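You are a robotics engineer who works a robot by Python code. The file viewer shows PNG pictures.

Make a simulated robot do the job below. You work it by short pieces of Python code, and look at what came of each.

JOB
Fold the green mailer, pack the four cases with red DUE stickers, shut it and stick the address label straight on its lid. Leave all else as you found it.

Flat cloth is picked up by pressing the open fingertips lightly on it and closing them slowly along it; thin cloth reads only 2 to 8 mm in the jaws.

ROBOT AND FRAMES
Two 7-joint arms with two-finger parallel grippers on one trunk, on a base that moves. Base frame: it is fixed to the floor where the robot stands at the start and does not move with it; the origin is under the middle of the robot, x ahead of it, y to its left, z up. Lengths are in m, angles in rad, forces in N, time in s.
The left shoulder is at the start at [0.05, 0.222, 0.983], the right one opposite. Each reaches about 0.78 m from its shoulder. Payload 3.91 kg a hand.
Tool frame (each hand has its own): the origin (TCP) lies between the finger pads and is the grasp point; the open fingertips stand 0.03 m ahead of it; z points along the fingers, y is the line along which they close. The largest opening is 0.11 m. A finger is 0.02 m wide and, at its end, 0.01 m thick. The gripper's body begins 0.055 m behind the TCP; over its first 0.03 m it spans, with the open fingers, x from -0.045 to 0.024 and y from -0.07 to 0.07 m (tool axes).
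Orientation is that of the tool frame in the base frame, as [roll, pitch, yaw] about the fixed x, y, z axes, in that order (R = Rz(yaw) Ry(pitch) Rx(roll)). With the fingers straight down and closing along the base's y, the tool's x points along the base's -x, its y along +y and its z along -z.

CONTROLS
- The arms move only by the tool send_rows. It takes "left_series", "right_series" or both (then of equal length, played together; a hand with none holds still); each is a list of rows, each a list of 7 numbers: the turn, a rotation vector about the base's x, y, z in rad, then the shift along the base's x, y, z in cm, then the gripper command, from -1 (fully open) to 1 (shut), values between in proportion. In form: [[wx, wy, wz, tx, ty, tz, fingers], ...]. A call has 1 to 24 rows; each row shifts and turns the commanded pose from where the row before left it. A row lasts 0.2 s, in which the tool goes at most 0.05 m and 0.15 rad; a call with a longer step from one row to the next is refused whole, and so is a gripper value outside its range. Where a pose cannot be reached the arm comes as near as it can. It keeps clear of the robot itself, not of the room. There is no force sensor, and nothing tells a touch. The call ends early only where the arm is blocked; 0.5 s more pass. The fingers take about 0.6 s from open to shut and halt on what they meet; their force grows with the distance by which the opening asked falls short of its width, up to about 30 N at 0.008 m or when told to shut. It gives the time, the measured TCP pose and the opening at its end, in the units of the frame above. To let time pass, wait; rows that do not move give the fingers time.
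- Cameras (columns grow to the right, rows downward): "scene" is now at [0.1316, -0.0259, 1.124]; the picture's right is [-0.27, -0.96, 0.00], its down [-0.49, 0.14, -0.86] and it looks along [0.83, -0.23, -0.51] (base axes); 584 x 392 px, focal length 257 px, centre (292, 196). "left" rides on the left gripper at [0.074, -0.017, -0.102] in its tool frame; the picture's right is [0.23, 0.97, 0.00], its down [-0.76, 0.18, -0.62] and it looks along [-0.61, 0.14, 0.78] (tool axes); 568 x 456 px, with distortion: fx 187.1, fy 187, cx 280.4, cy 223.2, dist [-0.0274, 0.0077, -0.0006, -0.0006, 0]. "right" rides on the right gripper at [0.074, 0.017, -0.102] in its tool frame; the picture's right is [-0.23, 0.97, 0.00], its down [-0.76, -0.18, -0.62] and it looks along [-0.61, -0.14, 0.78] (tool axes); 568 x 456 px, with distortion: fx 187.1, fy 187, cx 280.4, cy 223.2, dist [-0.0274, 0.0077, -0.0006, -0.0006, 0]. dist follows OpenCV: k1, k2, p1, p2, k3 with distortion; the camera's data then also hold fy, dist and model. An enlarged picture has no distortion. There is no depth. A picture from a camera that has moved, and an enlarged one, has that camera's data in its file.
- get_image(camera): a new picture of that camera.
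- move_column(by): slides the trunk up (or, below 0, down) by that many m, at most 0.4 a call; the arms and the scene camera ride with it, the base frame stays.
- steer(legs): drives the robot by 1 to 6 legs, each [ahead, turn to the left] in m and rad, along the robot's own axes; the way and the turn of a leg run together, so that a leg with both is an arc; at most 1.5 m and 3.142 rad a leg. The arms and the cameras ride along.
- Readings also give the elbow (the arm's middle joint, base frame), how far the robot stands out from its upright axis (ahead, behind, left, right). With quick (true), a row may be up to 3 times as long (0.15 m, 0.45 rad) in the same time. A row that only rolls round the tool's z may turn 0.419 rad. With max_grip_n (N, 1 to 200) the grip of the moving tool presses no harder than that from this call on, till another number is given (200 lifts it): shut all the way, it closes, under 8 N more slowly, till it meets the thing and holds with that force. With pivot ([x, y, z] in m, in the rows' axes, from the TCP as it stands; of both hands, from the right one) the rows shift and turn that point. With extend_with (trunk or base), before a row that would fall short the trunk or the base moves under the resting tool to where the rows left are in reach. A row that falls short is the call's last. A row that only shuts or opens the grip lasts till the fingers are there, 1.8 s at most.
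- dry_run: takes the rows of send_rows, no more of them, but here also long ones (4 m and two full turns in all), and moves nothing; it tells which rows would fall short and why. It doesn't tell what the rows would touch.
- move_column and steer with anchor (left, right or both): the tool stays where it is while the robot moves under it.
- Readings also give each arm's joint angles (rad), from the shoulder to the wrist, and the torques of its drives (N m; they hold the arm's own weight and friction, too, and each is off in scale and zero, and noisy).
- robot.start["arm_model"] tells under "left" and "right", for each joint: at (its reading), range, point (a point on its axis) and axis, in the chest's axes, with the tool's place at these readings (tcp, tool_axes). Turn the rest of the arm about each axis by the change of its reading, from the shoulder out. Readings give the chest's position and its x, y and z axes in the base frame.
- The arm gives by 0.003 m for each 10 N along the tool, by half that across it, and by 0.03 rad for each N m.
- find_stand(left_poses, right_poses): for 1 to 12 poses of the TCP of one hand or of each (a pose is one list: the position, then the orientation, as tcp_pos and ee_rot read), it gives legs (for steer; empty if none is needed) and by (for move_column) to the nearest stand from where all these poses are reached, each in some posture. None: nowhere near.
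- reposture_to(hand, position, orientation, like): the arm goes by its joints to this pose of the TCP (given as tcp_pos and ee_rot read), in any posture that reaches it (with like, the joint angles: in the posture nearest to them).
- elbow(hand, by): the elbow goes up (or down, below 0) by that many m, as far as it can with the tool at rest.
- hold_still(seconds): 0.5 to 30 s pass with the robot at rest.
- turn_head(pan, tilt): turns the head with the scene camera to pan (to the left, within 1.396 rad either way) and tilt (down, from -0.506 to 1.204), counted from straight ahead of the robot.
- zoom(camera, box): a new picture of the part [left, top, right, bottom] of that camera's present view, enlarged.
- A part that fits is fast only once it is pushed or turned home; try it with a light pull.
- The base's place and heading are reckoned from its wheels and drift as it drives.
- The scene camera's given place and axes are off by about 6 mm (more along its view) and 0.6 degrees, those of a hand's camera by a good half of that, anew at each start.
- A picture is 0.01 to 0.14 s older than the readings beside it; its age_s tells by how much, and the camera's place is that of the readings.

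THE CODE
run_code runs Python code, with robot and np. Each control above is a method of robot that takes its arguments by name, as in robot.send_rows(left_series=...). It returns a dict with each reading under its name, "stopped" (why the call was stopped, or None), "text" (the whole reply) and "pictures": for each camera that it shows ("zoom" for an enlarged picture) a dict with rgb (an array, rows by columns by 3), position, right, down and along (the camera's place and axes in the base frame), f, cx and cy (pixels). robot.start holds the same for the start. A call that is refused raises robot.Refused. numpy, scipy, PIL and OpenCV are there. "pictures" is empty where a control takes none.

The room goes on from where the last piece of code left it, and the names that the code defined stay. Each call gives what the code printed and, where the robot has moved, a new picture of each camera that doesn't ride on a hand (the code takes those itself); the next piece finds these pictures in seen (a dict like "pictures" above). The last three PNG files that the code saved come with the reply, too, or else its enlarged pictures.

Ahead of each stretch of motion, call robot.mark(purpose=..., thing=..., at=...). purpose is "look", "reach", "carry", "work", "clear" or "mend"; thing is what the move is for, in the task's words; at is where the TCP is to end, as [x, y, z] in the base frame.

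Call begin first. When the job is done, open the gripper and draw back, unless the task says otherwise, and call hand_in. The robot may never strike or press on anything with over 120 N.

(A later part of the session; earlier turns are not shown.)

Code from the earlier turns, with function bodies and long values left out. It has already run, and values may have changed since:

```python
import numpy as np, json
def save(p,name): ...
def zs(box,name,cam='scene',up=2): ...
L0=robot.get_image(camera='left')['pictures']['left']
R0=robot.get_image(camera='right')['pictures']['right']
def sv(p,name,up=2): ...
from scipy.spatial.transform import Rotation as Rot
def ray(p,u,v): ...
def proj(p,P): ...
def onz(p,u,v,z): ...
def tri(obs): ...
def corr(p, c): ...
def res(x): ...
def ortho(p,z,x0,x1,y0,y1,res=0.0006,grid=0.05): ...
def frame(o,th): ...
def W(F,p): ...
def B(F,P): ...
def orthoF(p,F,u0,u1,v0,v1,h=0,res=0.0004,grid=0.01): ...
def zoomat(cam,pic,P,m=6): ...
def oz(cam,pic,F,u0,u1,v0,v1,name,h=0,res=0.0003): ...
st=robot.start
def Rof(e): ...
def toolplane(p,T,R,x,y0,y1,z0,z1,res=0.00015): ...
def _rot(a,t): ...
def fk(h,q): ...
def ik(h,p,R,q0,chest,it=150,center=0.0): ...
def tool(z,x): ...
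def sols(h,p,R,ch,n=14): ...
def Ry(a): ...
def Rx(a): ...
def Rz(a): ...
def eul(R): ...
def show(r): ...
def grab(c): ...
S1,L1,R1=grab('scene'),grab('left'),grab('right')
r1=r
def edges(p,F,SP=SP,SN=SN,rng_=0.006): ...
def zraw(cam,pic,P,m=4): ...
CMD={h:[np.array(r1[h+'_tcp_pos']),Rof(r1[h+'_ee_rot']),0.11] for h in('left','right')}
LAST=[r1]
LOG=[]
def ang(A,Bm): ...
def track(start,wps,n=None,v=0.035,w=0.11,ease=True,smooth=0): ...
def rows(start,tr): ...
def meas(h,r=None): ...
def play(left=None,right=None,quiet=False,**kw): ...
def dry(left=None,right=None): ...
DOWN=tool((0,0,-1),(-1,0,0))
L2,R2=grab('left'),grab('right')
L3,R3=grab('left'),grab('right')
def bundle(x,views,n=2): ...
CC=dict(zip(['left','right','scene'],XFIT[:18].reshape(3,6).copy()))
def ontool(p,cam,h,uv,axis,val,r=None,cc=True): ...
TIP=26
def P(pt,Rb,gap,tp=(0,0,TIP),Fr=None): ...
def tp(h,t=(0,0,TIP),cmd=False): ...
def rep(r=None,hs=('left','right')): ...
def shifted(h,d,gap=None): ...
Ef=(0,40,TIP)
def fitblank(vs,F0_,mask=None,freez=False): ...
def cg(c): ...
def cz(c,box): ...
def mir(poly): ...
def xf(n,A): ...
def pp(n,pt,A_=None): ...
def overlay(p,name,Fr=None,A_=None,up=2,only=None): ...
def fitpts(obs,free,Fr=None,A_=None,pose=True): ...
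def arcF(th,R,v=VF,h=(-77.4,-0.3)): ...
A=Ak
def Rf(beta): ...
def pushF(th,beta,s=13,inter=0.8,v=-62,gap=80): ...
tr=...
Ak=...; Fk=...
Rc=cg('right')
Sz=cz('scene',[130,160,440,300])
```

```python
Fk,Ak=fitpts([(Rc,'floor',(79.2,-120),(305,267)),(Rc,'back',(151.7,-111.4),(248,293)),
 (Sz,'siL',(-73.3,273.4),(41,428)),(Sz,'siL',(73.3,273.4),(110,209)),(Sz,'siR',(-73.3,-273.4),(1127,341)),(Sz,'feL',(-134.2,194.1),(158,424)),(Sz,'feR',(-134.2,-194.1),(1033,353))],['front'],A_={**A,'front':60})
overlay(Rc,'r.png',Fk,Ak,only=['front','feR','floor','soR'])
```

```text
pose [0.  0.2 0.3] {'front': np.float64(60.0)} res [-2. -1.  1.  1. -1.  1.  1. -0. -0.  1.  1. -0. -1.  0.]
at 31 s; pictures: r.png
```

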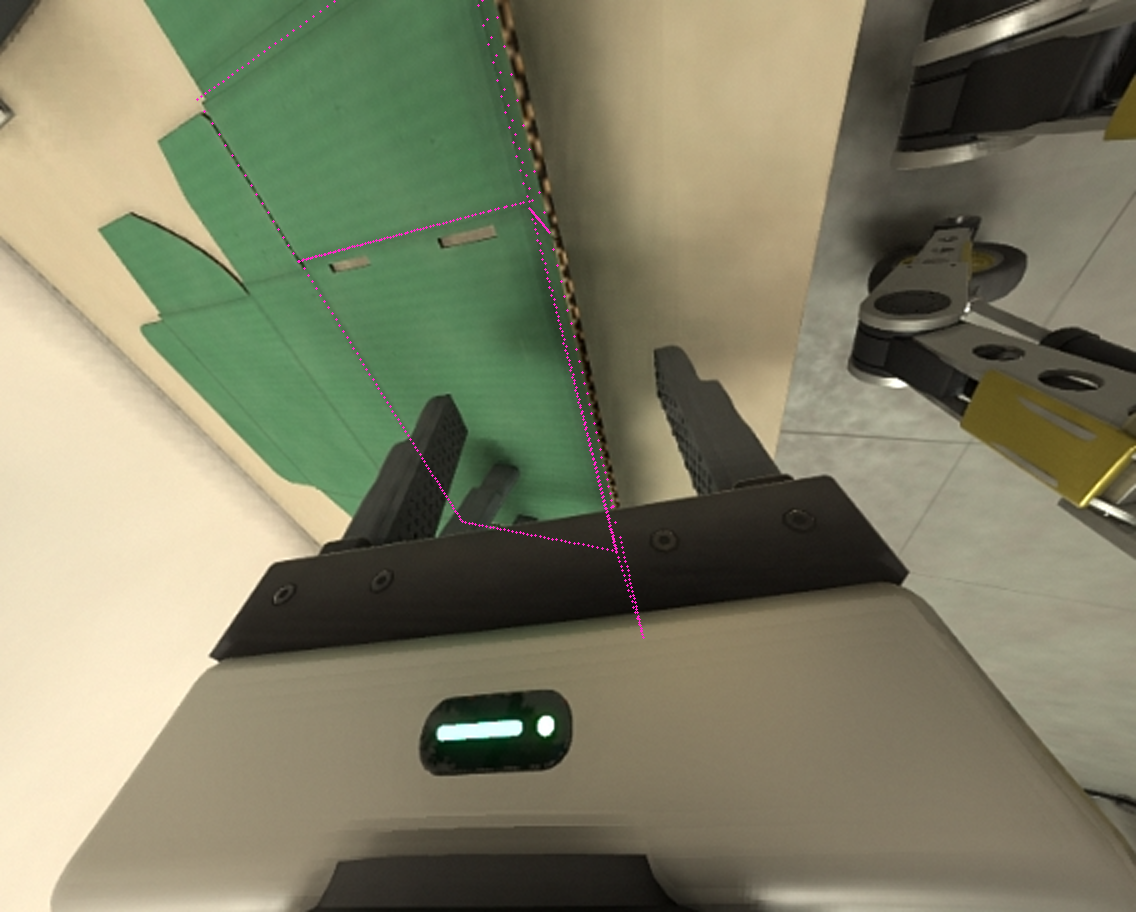

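```python
F=Fk; A=Ak
def Rs(sg,beta): # closing along v, camera to the robot, hand leaning outward by beta on side sg (+1 left)
    return Rx(-sg*beta)@DOWN
print(Rs(1,10)[:,2])
def EA(sg,gap): return (0,sg*gap/2,TIP)     # pad edge of the outer finger
def EB(sg,gap): return (0,-sg*gap/2,TIP)    # pad edge of the inner finger
tr=[pushF(t,b) for t,b in[(50,23),(63,24),(79,24),(96,22),(112,20),(126,17),(136,14),(141,12),(143,11),(146,9),(152,7),(159,5),(164,4),(166,4)]]
hold=CMD['left']
tl=[hold]*7+track(hold,[P((2,70,8),DOWN,52),P((45,90,22),Rs(1,1),62),P((110,202,12),Rs(1,4),80,EA(1,80))],n=7)
robot.mark(purpose='work',thing='fold the front wall right over to set its crease',at=tr[-1][0].tolist())
play(tl,tr)
print('E',tp('right',Ef))
Rc=cg('right'); sv(Rc,'r.png'); Lc=cg('left'); sv(Lc,'l.png')
Sz=cz('scene',[130,130,440,300]); sv(Sz,'s.png',2)
```

```text
[ 0.     -0.1736 -0.9848]
 left tip [110.3 162.2  13.6] err [ 0.3  0.1 -1.2] rot [-0.  -0.1  0.2] w 0.0797 q [ 1.61  0.25 -2.02  0.94 -1.2   1.21 -2.57] tq [15.17, -0.74, 4.53, -1.69, 0.06, -0.01, -0.05]
right tip [ 17.6 -60.4  33.7] err [ 0.3  1.6 16.5] rot [0.2 1.8 0.1] w 0.0805 q [ 1.49  0.5  -1.66  1.59  1.46 -1.43 -0.44] tq [2.27, 1.1, -1.47, -1.32, -1.91, 1.13, 0.08]
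  t 34.9 stopped None chest [0.1664, 0.0016, 1.1767]
E [-22.3 -60.4  32.2]
at 37 s; pictures: scene, r.png, l.png, s.png
```

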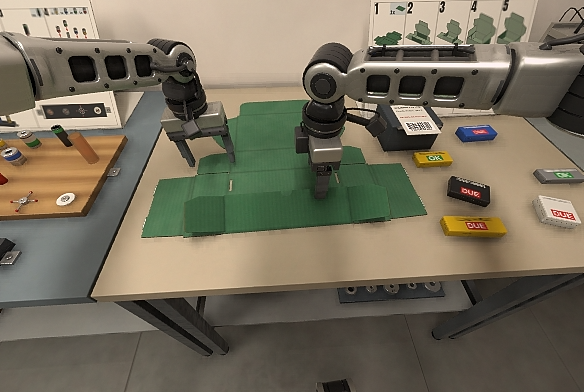

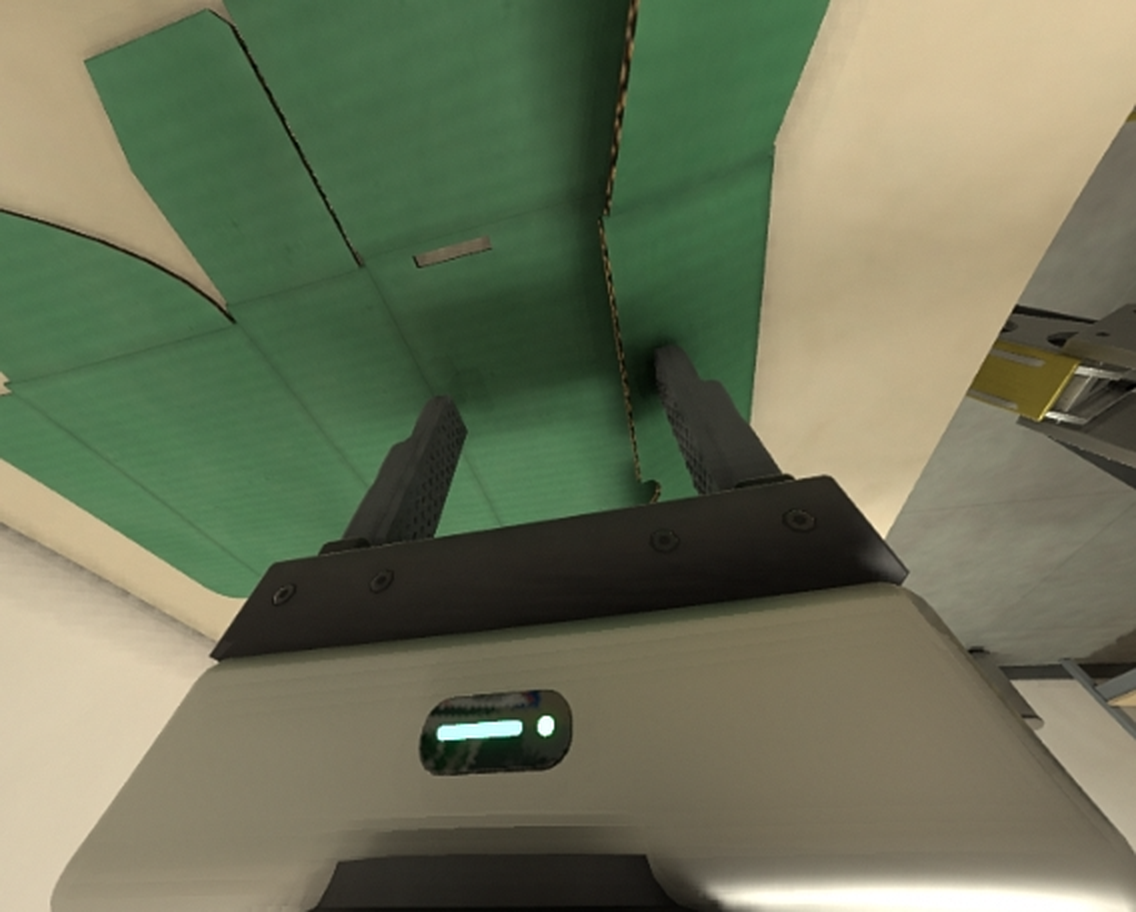

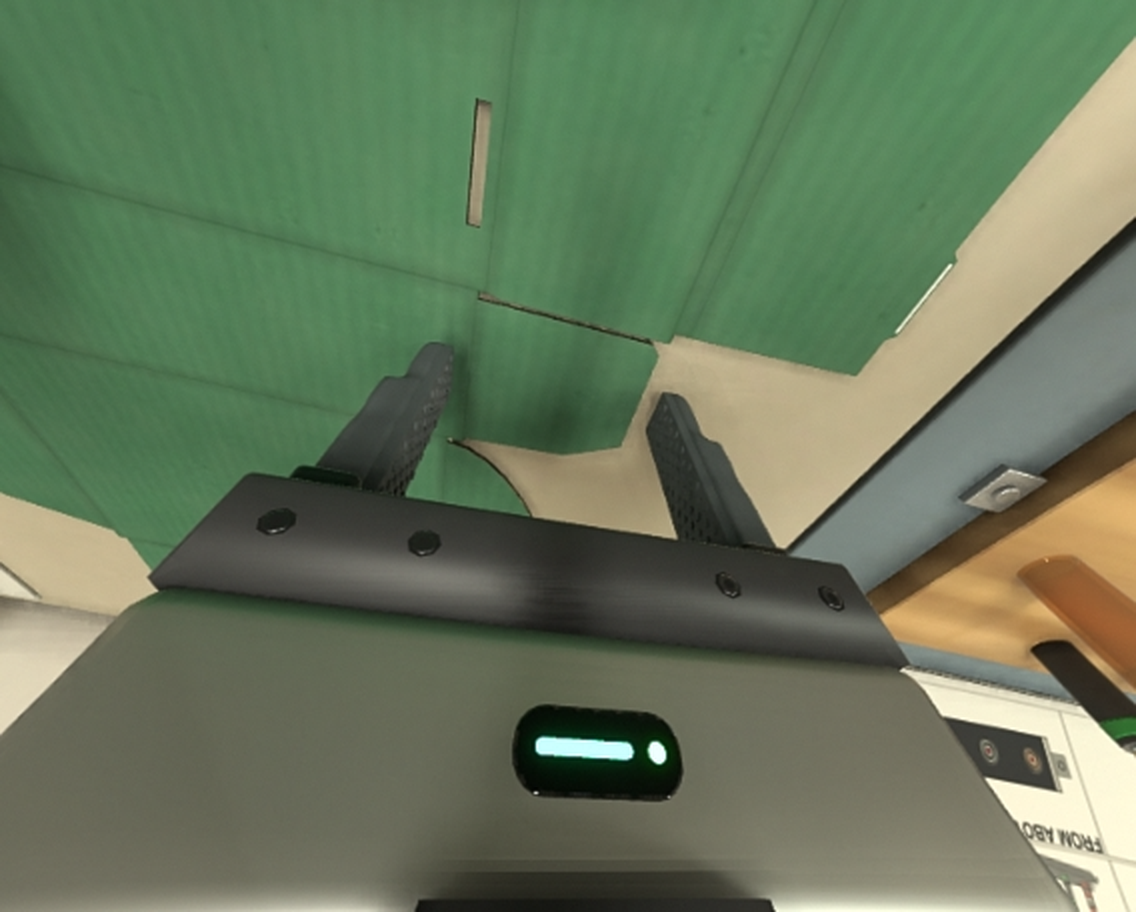

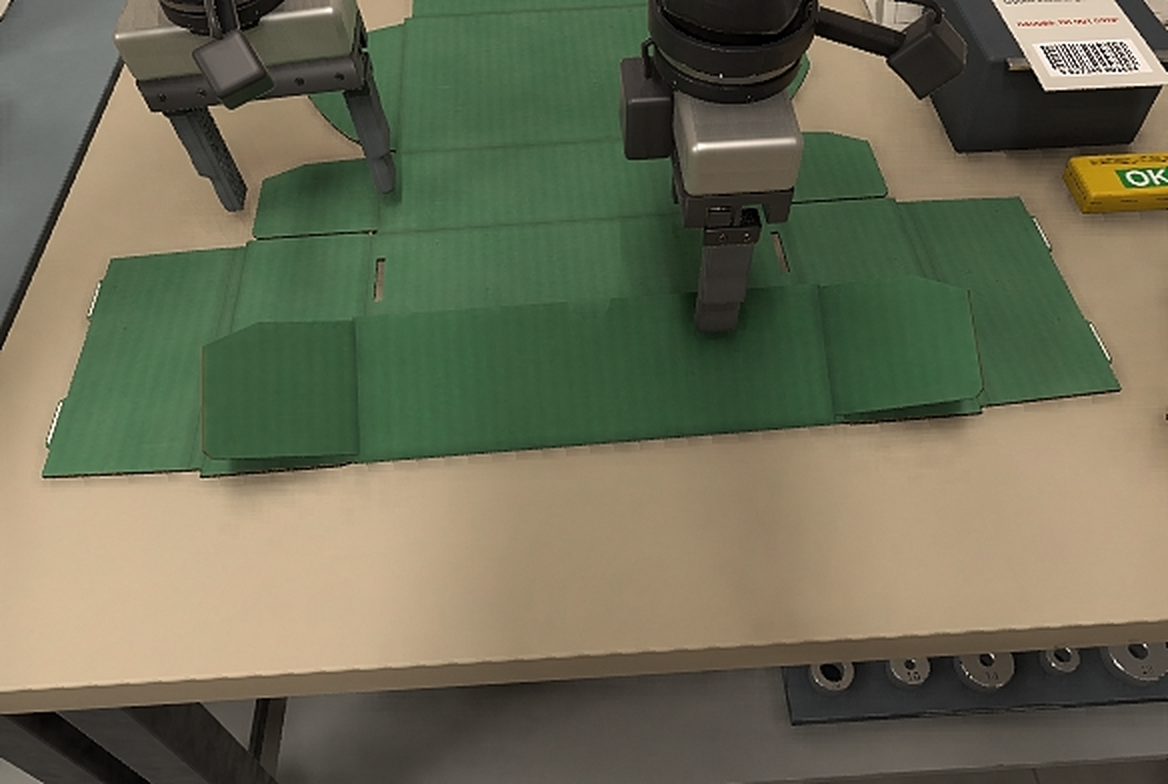

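```python
Fk,Ak=fitpts([(Rc,'floor',(79.2,-120),(361,265)),(Rc,'back',(151.7,-111.4),(234,322)),(Rc,'beR',(134.2,-194.1),(85,62)),
 (Sz,'siL',(-73.3,273.4),(43,476)),(Sz,'siL',(73.3,273.4),(112,259)),(Sz,'siR',(-73.3,-273.4),(1121,389)),(Sz,'siR',(73.3,-273.4),(1019,198)),
 (Lc,'siL',(73.3,273.4),(858,376)),(Lc,'beL',(134.2,194.1),(621,446)),(Lc,'floor',(79.2,120),(479,293)),(Sz,'front',(-151.7,120,-2.6),(355,318)),(Rc,'front',(-151.7,-120,-2.6),(603,220))],['front'],A_={**A,'front':145})
F=Fk;A=Ak
ZF=cz('left',[285,165,365,229]); sv(ZF,'l.png')
print(tp('left',EA(1,80)))
```

```text
pose [ 4.6  2.3 -0. ] {'front': np.float64(149.2)} res [ 2.  1.  2.  2. -7. -2. -5.  1. -3.  1. -3.  2. -2.  1. -0.  0. -0.  2.
 -1. -2. -6.  1. -1. -2.]
[105.6 199.8  10.7]
at 39 s; pictures: l.png
```

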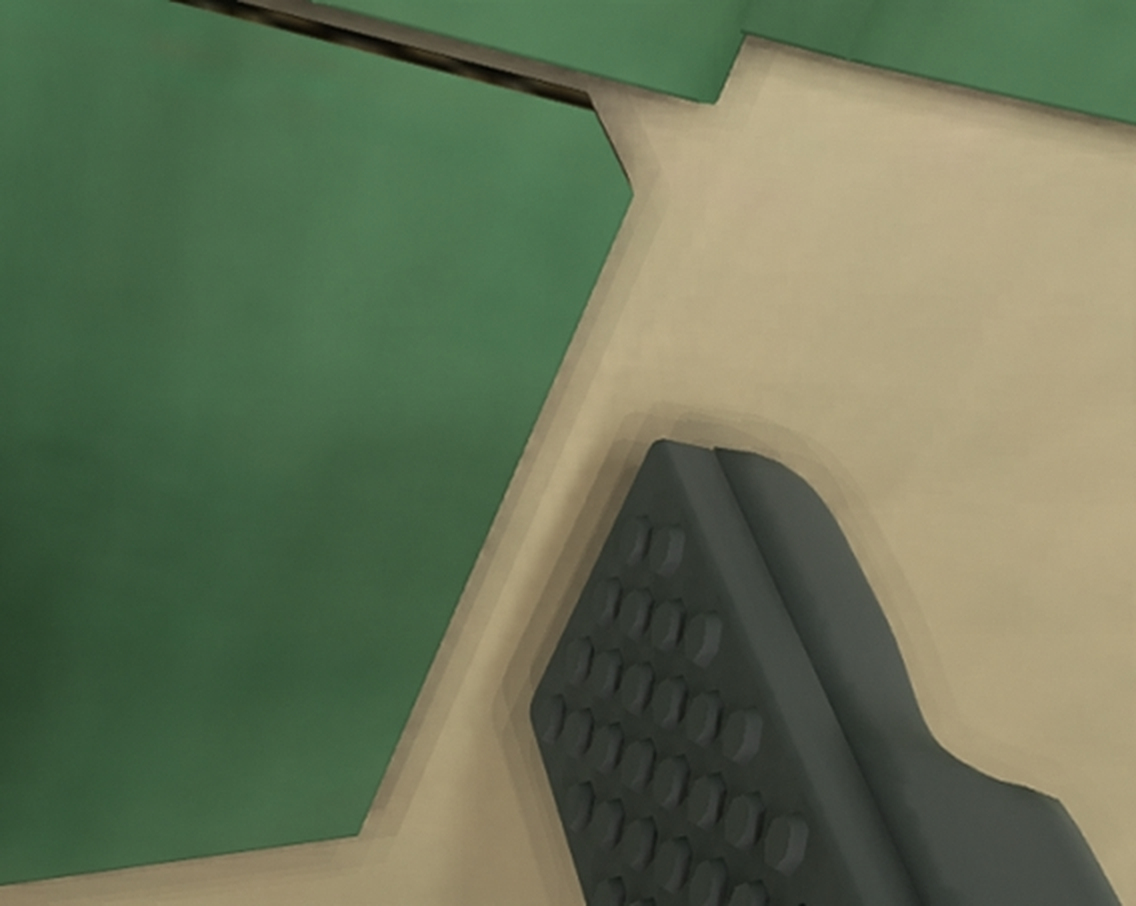

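```python
def rawpic(p,cam): # undo corr approximately
    c=CC[cam]; q=dict(p); M2=np.stack([p['right'],p['down'],p['along']],1); M=M2@Rot.from_rotvec(c[3:]).as_matrix().T
    q['position']=p['position']-M@c[:3]; q['right'],q['down'],q['along']=M.T; return q
def toolcam(cam,p):
    q=dict(p); sg=-1 if cam=='left' else 1
    T,R=meas(cam,st); b=L0 if cam=='left' else R0
    q['position']=(b['position']-T)@R
    for k in('right','down','along'): q[k]=b[k]@R
    return q
print(toolcam('left',L0)['position'],toolcam('right',R0)['position'])
ZR80=robot.zoom(camera='right',box=[200,160,350,230])['pictures']['zoom']; sv(ZR80,'r.png')
ZL80=robot.zoom(camera='left',box=[195,155,355,230])['pictures']['zoom']; sv(ZL80,'l.png')
Sz2=cz('scene',[130,130,440,300]); sv(Sz2,'s.png')
print(np.abs(Sz2['rgb'].astype(int)-Sz['rgb']).mean())
```

```text
[ 0.0731 -0.0164 -0.1022] [ 0.0753  0.0144 -0.103 ]
4.9517169881651295
at 42 s; pictures: r.png, l.png, s.png
```

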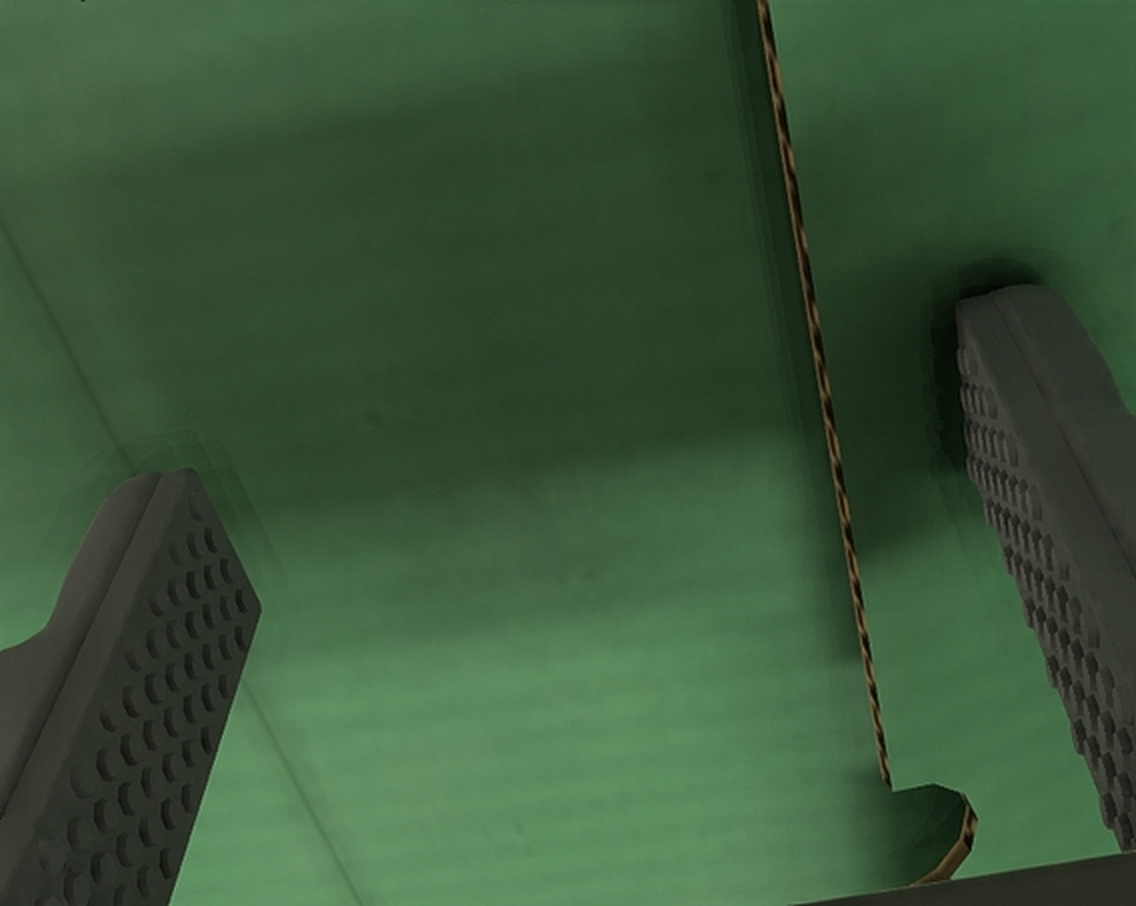

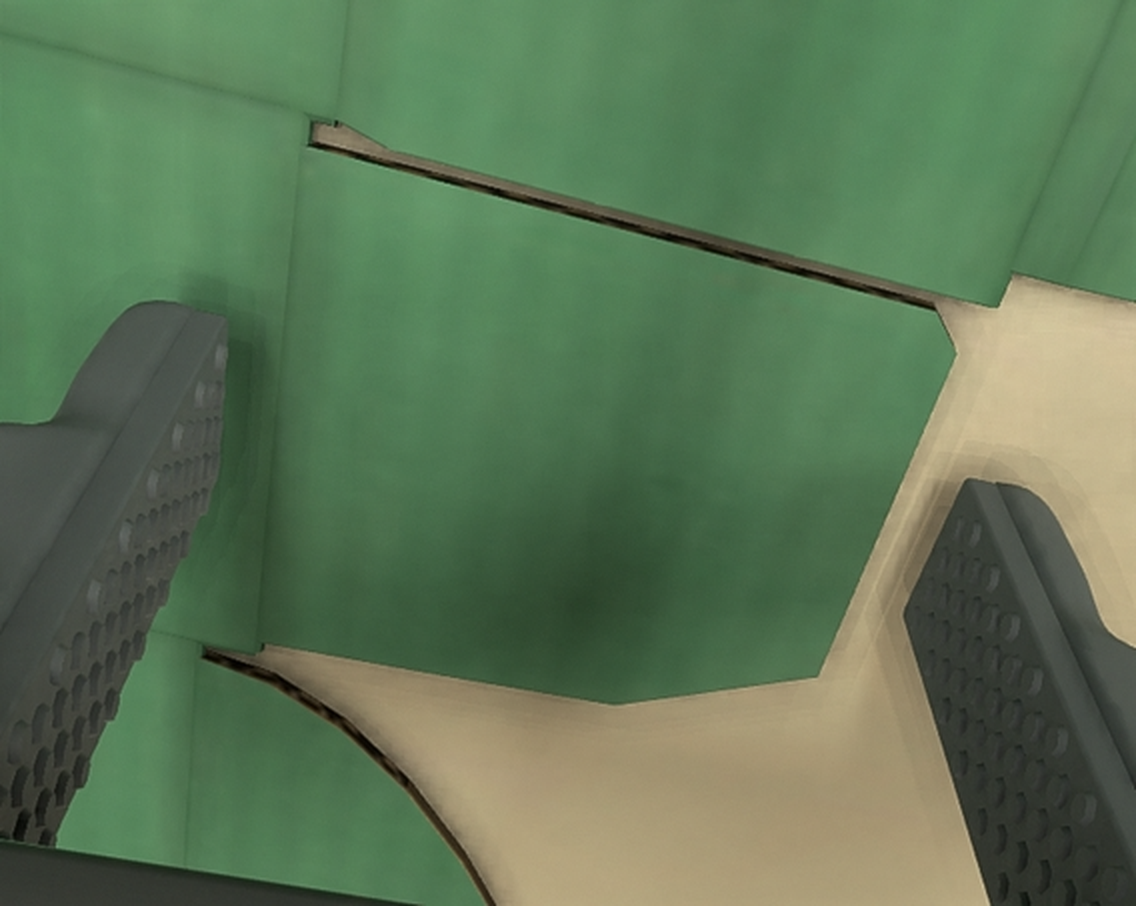

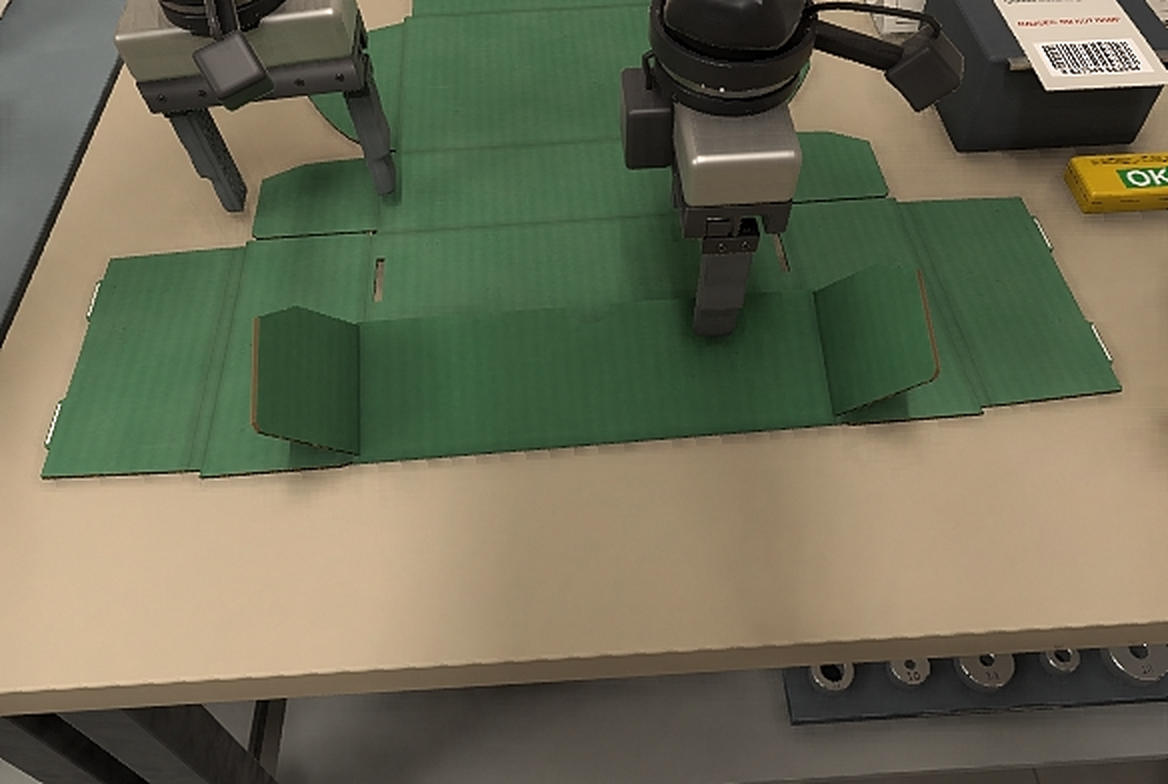

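```python
RH=tool((0,0,-1),(0,-1,0))
tr=[P(p_,Rf(b),g,(0,g/2,TIP)) for p_,b,g in[((-29,-64,30),4,80),((-40,-64,46),4,80),((-54,-64,61),4,76),((-60,-65,76),3,70),((-50,-69,84),2,62),((-24,-76,72),1,54),((-2,-82,42),0,50),((8,-85,14),0,50),((10,-85,0),0,50),((10,-85,-8),0,50)]]
robot.mark(purpose='work',thing='let the front wall stand up and hold the mailer floor',at=tr[-1][0].tolist())
play(right=tr)
Rc=cg('right'); sv(Rc,'r.png'); Lc=cg('left'); sv(Lc,'l.png')
Sz=cz('scene',[130,130,440,300]); sv(Sz,'s.png',2)
```

```text
left tip [105.4 160.3  12.5] err [-0.   0.5 -2.3] rot [-0.   0.1  0.1] w 0.0797 q [ 1.61  0.25 -2.02  0.94 -1.21  1.21 -2.57] tq [15.02, -0.76, 4.65, -1.73, 0.07, -0.07, -0.05]
right tip [ 34.4 -84.6   0.4] err [-0.6  0.3  8.4] rot [ 0.2 -0.1  0. ] w 0.0499 q [ 1.42  0.49 -1.66  1.44  1.46 -1.4  -0.58] tq [6.71, 0.66, 0.87, 0.07, -0.45, 0.72, -0.08]
  t 43.9 stopped None chest [0.1671, 0.0008, 1.1769]
at 44 s; pictures: scene, r.png, l.png, s.png
```

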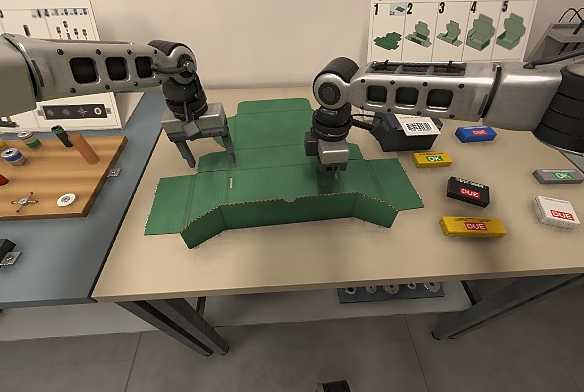

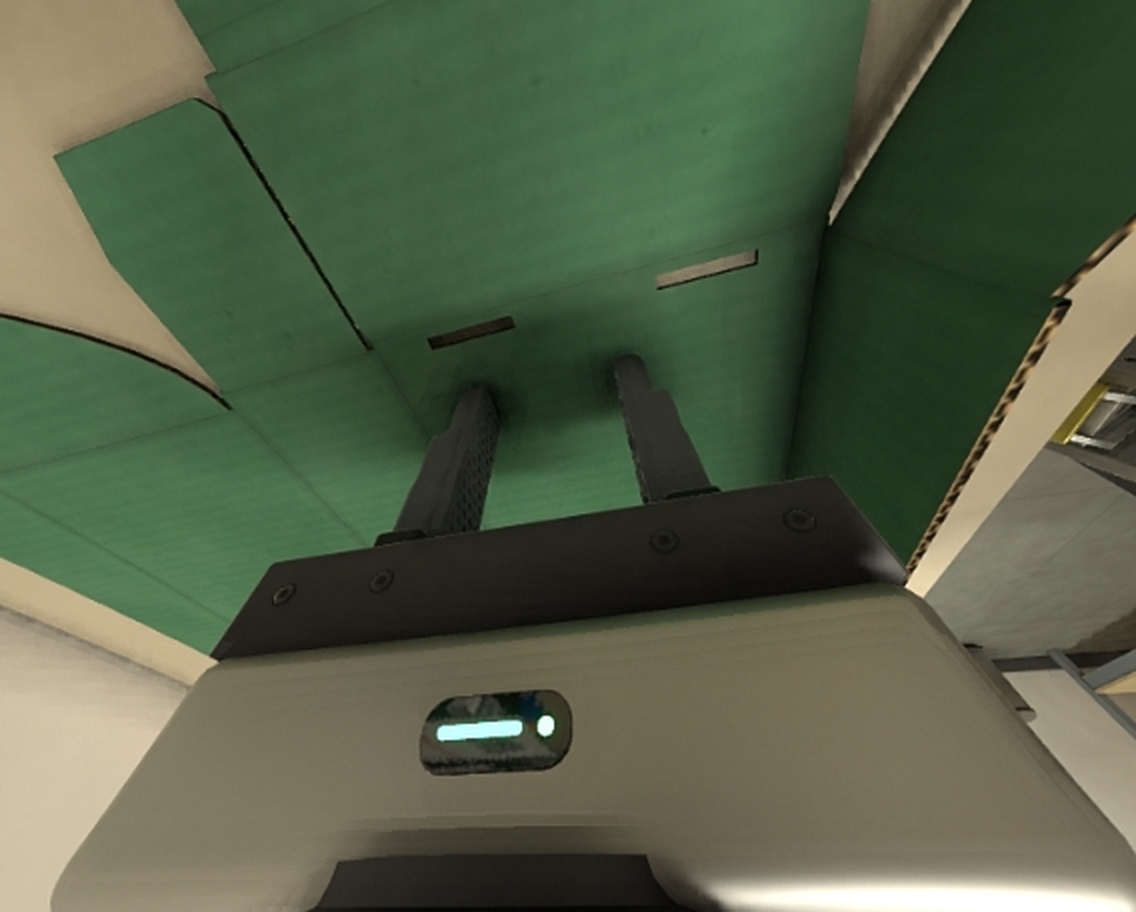

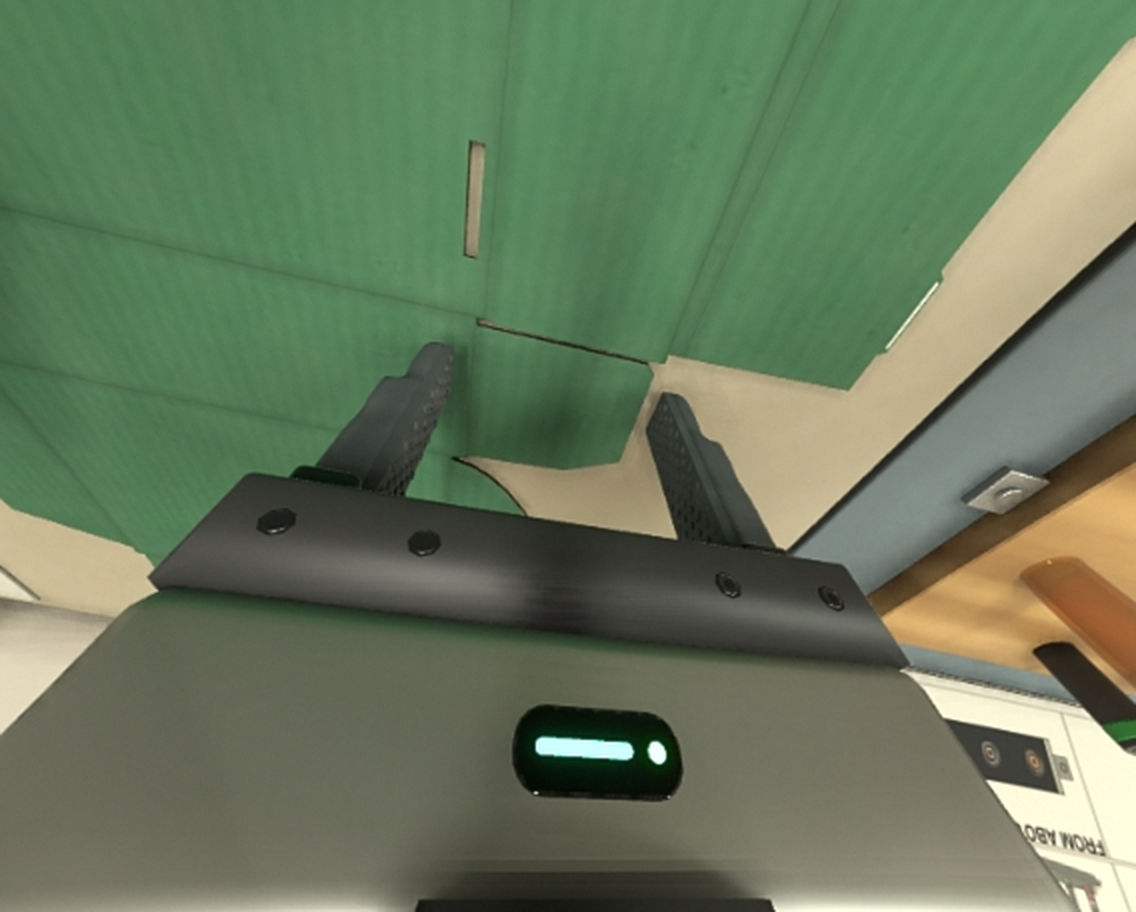

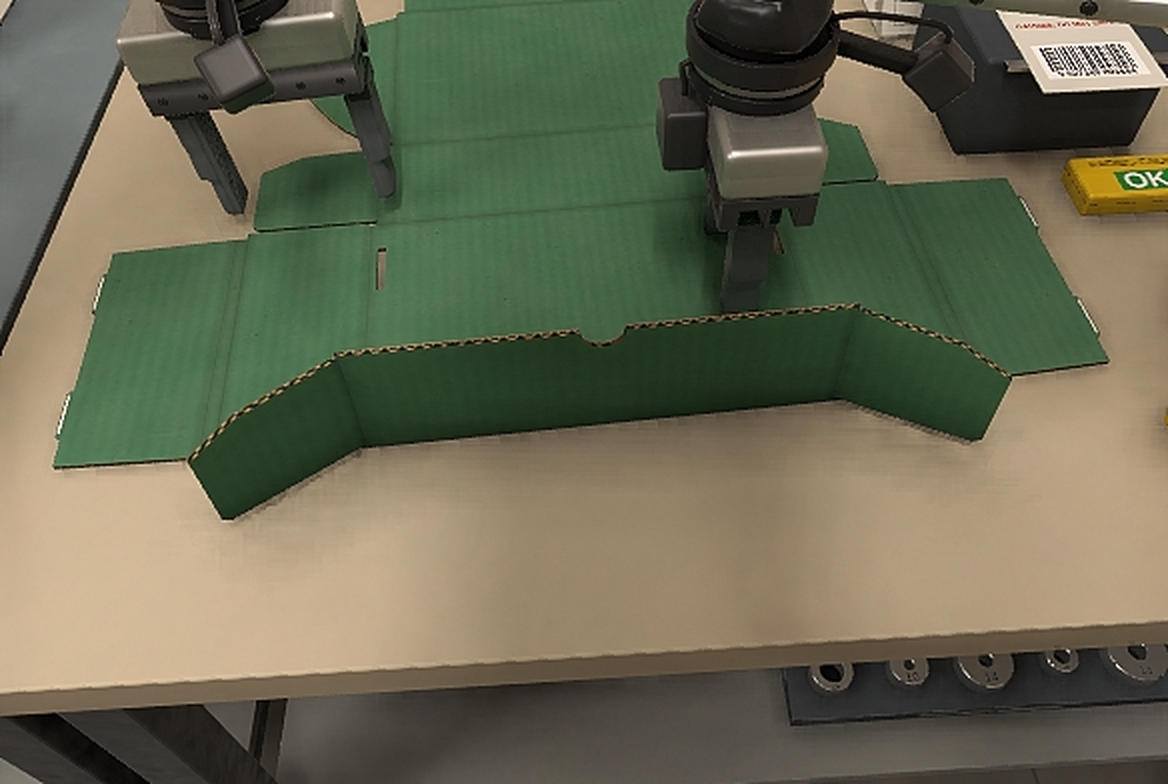

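```python
Fk,Ak=fitpts([(Rc,'floor',(79.2,-120),(372,349)),(Rc,'back',(151.7,-111.4),(231,408)),(Rc,'beR',(134.2,-194.1),(55,157)),(Rc,'front',(-151.7,-120),(1060,303)),
 (Sz,'siL',(-73.3,273.4),(54,467)),(Sz,'siL',(73.3,273.4),(114,254)),(Sz,'siR',(-73.3,-273.4),(1109,360)),(Sz,'siR',(73.3,-273.4),(1007,178)),
 (Lc,'siL',(73.3,273.4),(850,389)),(Lc,'beL',(134.2,194.1),(620,461)),(Lc,'floor',(79.2,120),(478,320)),
 (Sz,'front',(-151.7,120),(336,353)),(Sz,'front',(-151.7,-120),(858,304)),(Sz,'feL',(-134.2,194.1),(188,458)),(Sz,'feR',(-134.2,-194.1),(1012,375))],['front','feL','feR'],A_={**A,'front':83,'feL':-25,'feR':-25})
F=Fk;A=Ak; overlay(Sz,'s.png')
print(pp('feL',(-81.5,191,-2.6)),pp('feR',(-81.5,-191,-2.6)))
ZF=cz('left',[285,165,365,229]); sv(ZF,'l.png')
print(tp('left',EA(1,80)),tp('left',EA(1,80),True))
```

```text
pose [12.8 -2.5  1.6] {'front': np.float64(92.2), 'feL': np.float64(-29.6), 'feR': np.float64(-29.7)} res [ 2.  1.  4.  4. -5.  1. -0.  1. -2.  2. -1.  1. -0.  1. -2.  0. -3.  0.
 -3.  0. -4. -3. -0.  1. -1. -0. -2.  1. -1. -0.]
[-115.3914  181.0329    2.4635] [-115.4549 -180.995     2.4659]
[ 98.1 200.    9.6] [ 98.2 199.5  12. ]
at 44 s; pictures: s.png, l.png
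```

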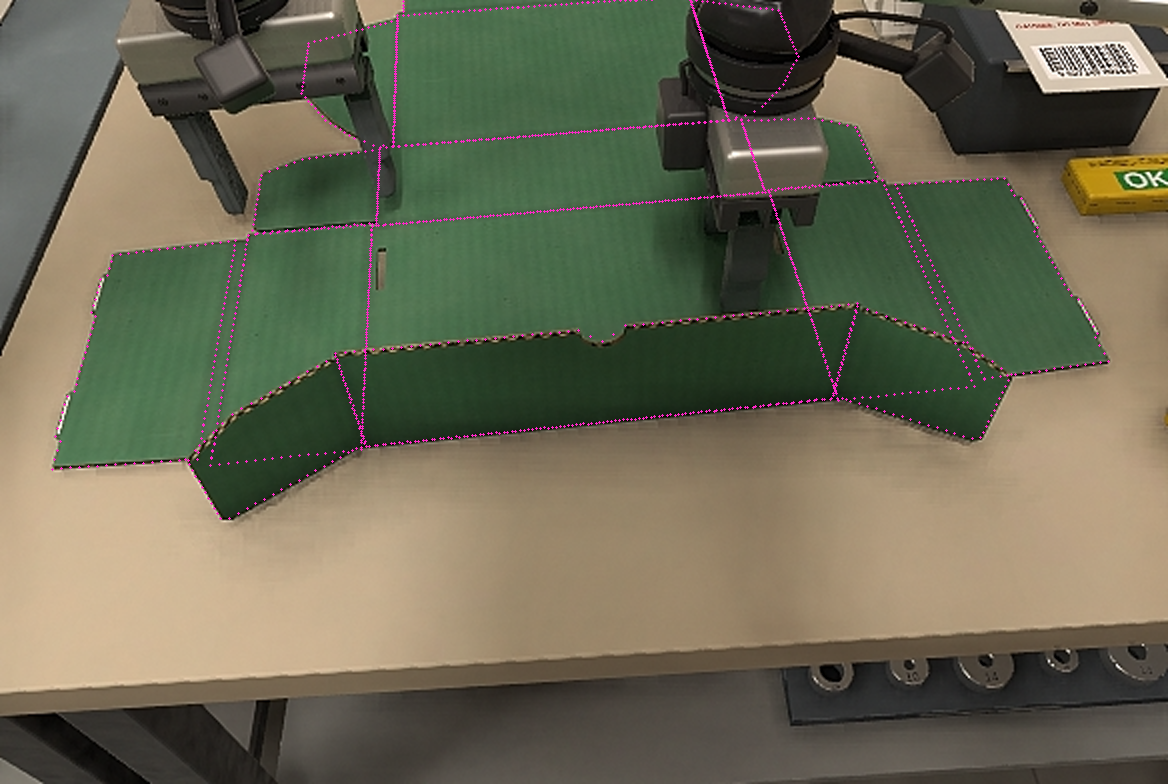

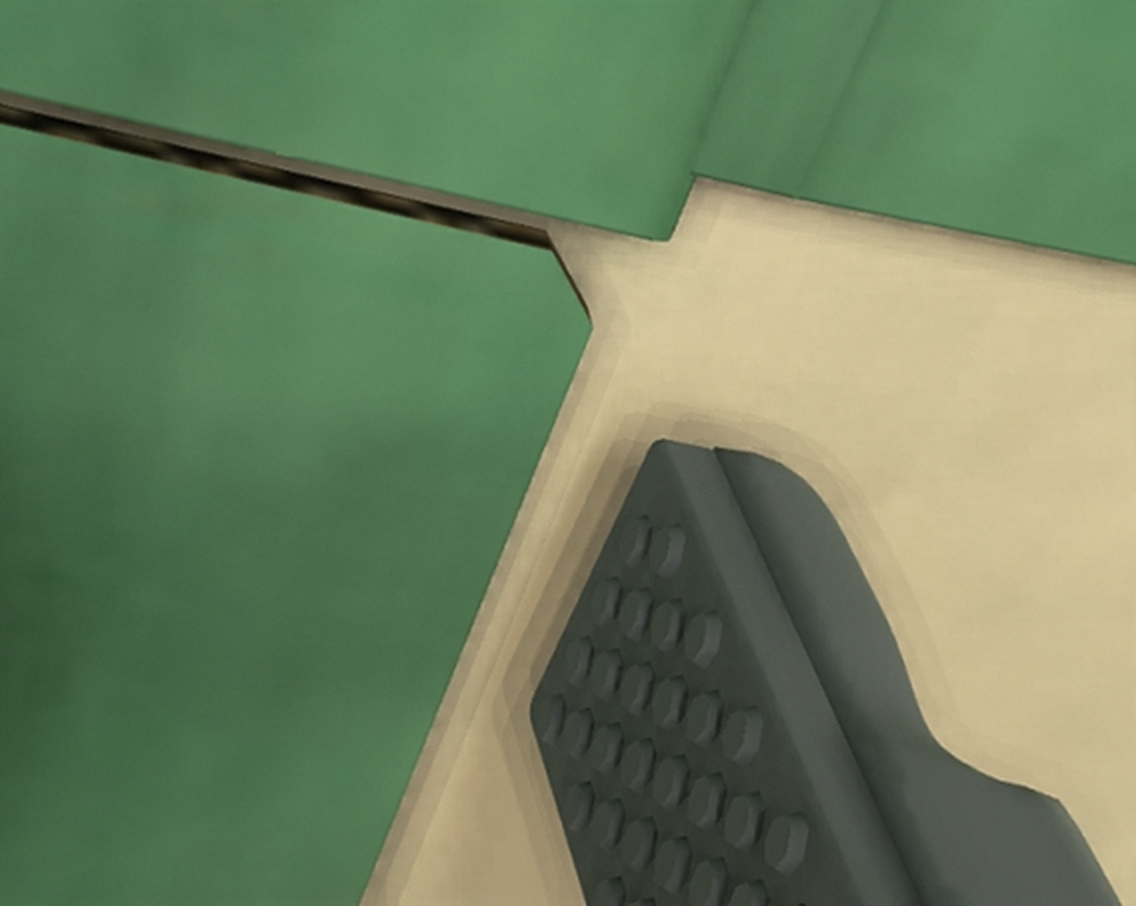

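```python
def astool(cam,p):
    "picture p's intrinsics with the given (uncorrected) camera pose in the tool frame"
    q=dict(p); n=TC[cam]; q.update(n); return q
# given mount: average over readings
def mount(cam,pairs):
    ps=[];Ms=[]
    for p,r_ in pairs:
        T,R=meas(cam,r_); ps.append((p['position']-T)@R); Ms.append(R.T@np.stack([p['right'],p['down'],p['along']],1))
    print(cam,(np.array(ps)*1000).round(1).tolist())
    M=Rot.from_matrix(Ms).mean().as_matrix(); return dict(position=np.mean(ps,0),right=M[:,0],down=M[:,1],along=M[:,2])
TC={'left':mount('left',[(L0,st),(L1,r1),(L2,LOG[0]),(L3,LOG[1]),(grab('left'),LAST[0])]),'right':mount('right',[(R0,st),(R1,r1),(R2,LOG[0]),(R3,LOG[1]),(grab('right'),LAST[0])])}
FO=[('left',ZL80,(9.5,-40.7),(228,318)),('left',ZL80,(9.5,40.7),(972,478)),('left',ZL80,(-9.5,40.7),(904,613)),
    ('right',ZR80,(9.5,41.2),(957,303)),('right',ZR80,(9.5,-40.8),(192,468)),('right',ZR80,(-9.5,-40.8),(261,607))]
for cam,p,xy,uv in FO:
    o,d=ray(corr(astool(cam,p),CC[cam]),uv[0]/2,uv[1]/2); print(cam,xy,((o+d*(0.026-o[2])/d[2])*1000).round(1))
print('edge',[(B(F,onz(ZF,u/2,v/2,F['o'][2]))*1000).round(1) for u,v in[(592,326),(475,620),(361,903)]])
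print('corner',(B(F,onz(ZF,664/2,438/2,(meas('left')[0]+meas('left')[1]@np.array([0.0095,0.0407,0.026]))[2]))*1000).round(1),tp('left',(9.5,40.7,26)))
```

```text
left [[73.1, -16.4, -102.2], [72.0, -18.1, -100.9], [74.9, -17.8, -102.9], [72.6, -17.6, -103.2], [73.2, -17.1, -102.6]]
right [[75.3, 14.4, -103.0], [73.8, 17.9, -103.4], [72.6, 17.1, -102.4], [72.6, 17.1, -102.3], [74.0, 17.4, -102.8]]
left (9.5, -40.7) [ 10.5 -43.5  26. ]
left (9.5, 40.7) [10.4 38.1 26. ]
left (-9.5, 40.7) [-8.7 37.5 26. ]
right (9.5, 41.2) [10.7 39.5 26. ]
right (9.5, -40.8) [ 10.9 -41.3  26. ]
right (-9.5, -40.8) [ -8.  -41.2  26. ]
edge [array([ 86.5, 195.2,   0. ]), array([107.5, 195.2,   0. ]), array([131.4, 195.2,   0. ])]
corner [ 87.7 198.6   9.6] [ 88.6 201.    9.6]
at 44 s; pictures: none, as the robot has not moved
```

```python
def arcS(sg,u,hs,th,R,hw=-0.5):
    t=np.radians(th); return (u,sg*(hs+R*np.cos(t)),hw+R*np.sin(t))
G=60; RsL=Rs(1,5); E_=EA(1,G)
tl=[P(p_,RsL,G,E_) for p_ in[(103,206,9),(107,205,3),(108,203.5,-2),(108,202,-3.4),(108,198,-3.4),(108,193.8,-3.0),(108,193.3,-2.6)]]
tl+=[P(arcS(1,108,123.6,t,69.8),RsL,G,E_) for t in(1.5,6,12)]
robot.mark(purpose='work',thing='fold the left back ear of the mailer',at=tl[-1][0].tolist())
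play(left=tl); print(tp('left',E_))
ZF=cz('left',[275,165,355,229]); sv(ZF,'l.png',1.5); sv(cz('scene',[160,120,280,200]),'s.png',1.5)
```

```text
left tip [109.3 165.5  16.1] err [ 1.3  3.4 -0.5] rot [0.4 0.  0.1] w 0.0608 q [ 1.59  0.23 -2.    0.85 -1.2   1.23 -2.6 ] tq [15.12, -3.04, 5.76, -0.13, 1.12, -0.56, 0.01]
right tip [ 19.3 -82.8   0.4] err [-0.6  0.3  8.4] rot [ 0.1 -0.2  0. ] w 0.0499 q [ 1.42  0.49 -1.66  1.44  1.46 -1.4  -0.58] tq [6.37, -0.09, 1.08, -0.34, -0.38, 0.8, -0.13]
  t 46.2 stopped None chest [0.167, 0.0012, 1.1765]
[109.2 195.5  13.7]
at 46 s; pictures: scene, l.png, s.png
```

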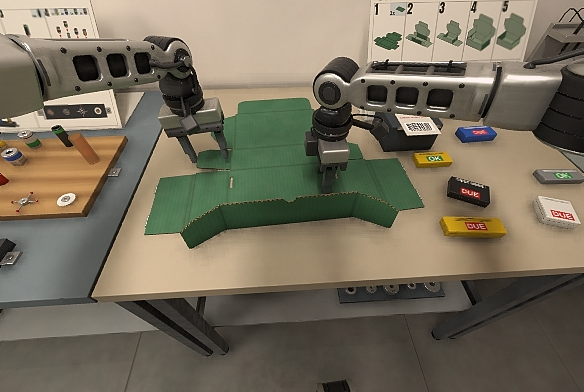

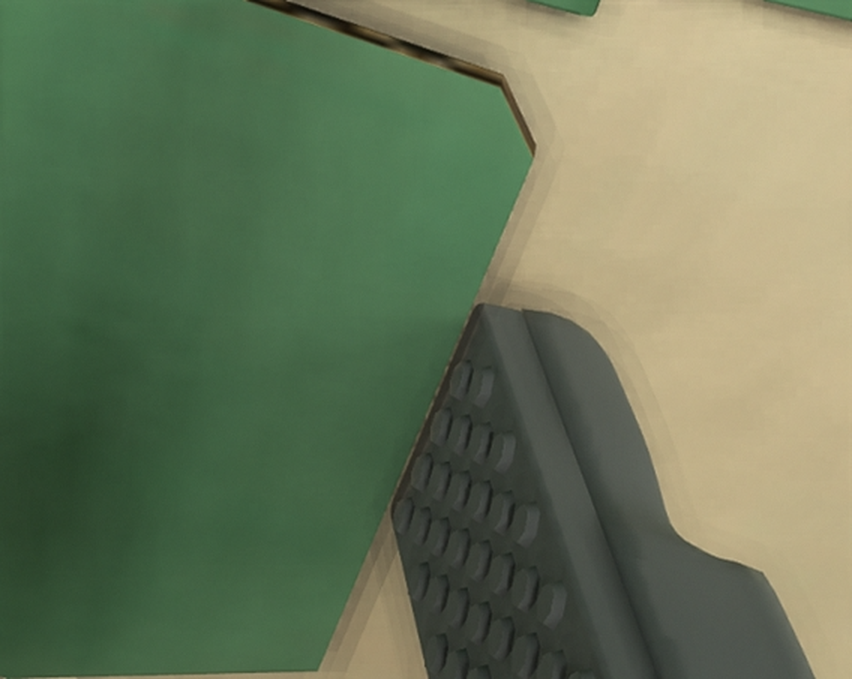

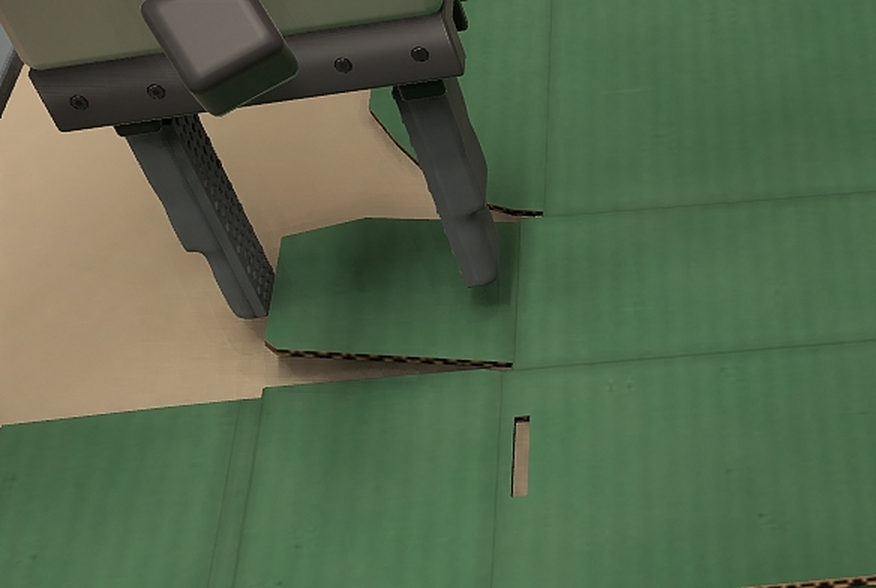

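```python
seq=[(20,70),(31,70),(44,70),(58,70),(72,70),(86,70.2),(100,70.5),(114,71),(128,71),(141,70),(153,67.5),(162,64.5),(168,63),(170,63),(170,63),(170,63),(170,63),(162,63),(146,63),(128,64),(112,68),(104,80),(98,92)]
tl=[P(arcS(1,108,122.6,t,R_),RsL,G,E_) for t,R_ in seq]
play(left=tl[:14]); 
Sm=cz('scene',[160,90,310,200]); sv(Sm,'m.png',1.5)
play(left=tl[15:]); 
Lc=cg('left'); sv(Lc,'l.png'); Sz=cz('scene',[130,110,440,280]); sv(Sz,'s.png',2)
```

```text
left tip [109.8  30.3  13. ] err [ 1.9 -0.3 -0.1] rot [-0.1  0.1 -0.2] w 0.0599 q [ 1.48 -0.23 -1.94  0.32 -1.19  1.33 -2.62] tq [15.67, -0.45, 1.81, -1.5, 0.03, -0.12, 0.01]
right tip [ 19.5 -82.8   0.4] err [-0.4  0.2  8.4] rot [ 0.2 -0.2 -0.1] w 0.0499 q [ 1.42  0.49 -1.66  1.44  1.46 -1.4  -0.57] tq [6.48, 0.27, 0.91, -0.05, -0.38, 0.7, -0.18]
  t 49.5 stopped None chest [0.1671, 0.0008, 1.1765]
 left tip [107.8  79.7  93.5] err [-0.2 -0.2  0.3] rot [-0.  0. -0.] w 0.0599 q [ 1.7   0.03 -1.97  0.73 -1.11  1.36 -2.52] tq [15.4, -0.15, 4.21, -2.29, 0.09, 0.0, -0.05]
right tip [ 19.5 -82.9   0.4] err [-0.4  0.2  8.4] rot [ 0.1 -0.2 -0.1] w 0.0499 q [ 1.43  0.49 -1.68  1.44  1.47 -1.38 -0.57] tq [6.54, 0.29, 0.84, 0.41, -0.34, 0.63, -0.16]
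  t 51.5 stopped None chest [0.1671, 0.0009, 1.1765]
at 52 s; pictures: scene, m.png, l.png, s.png
```

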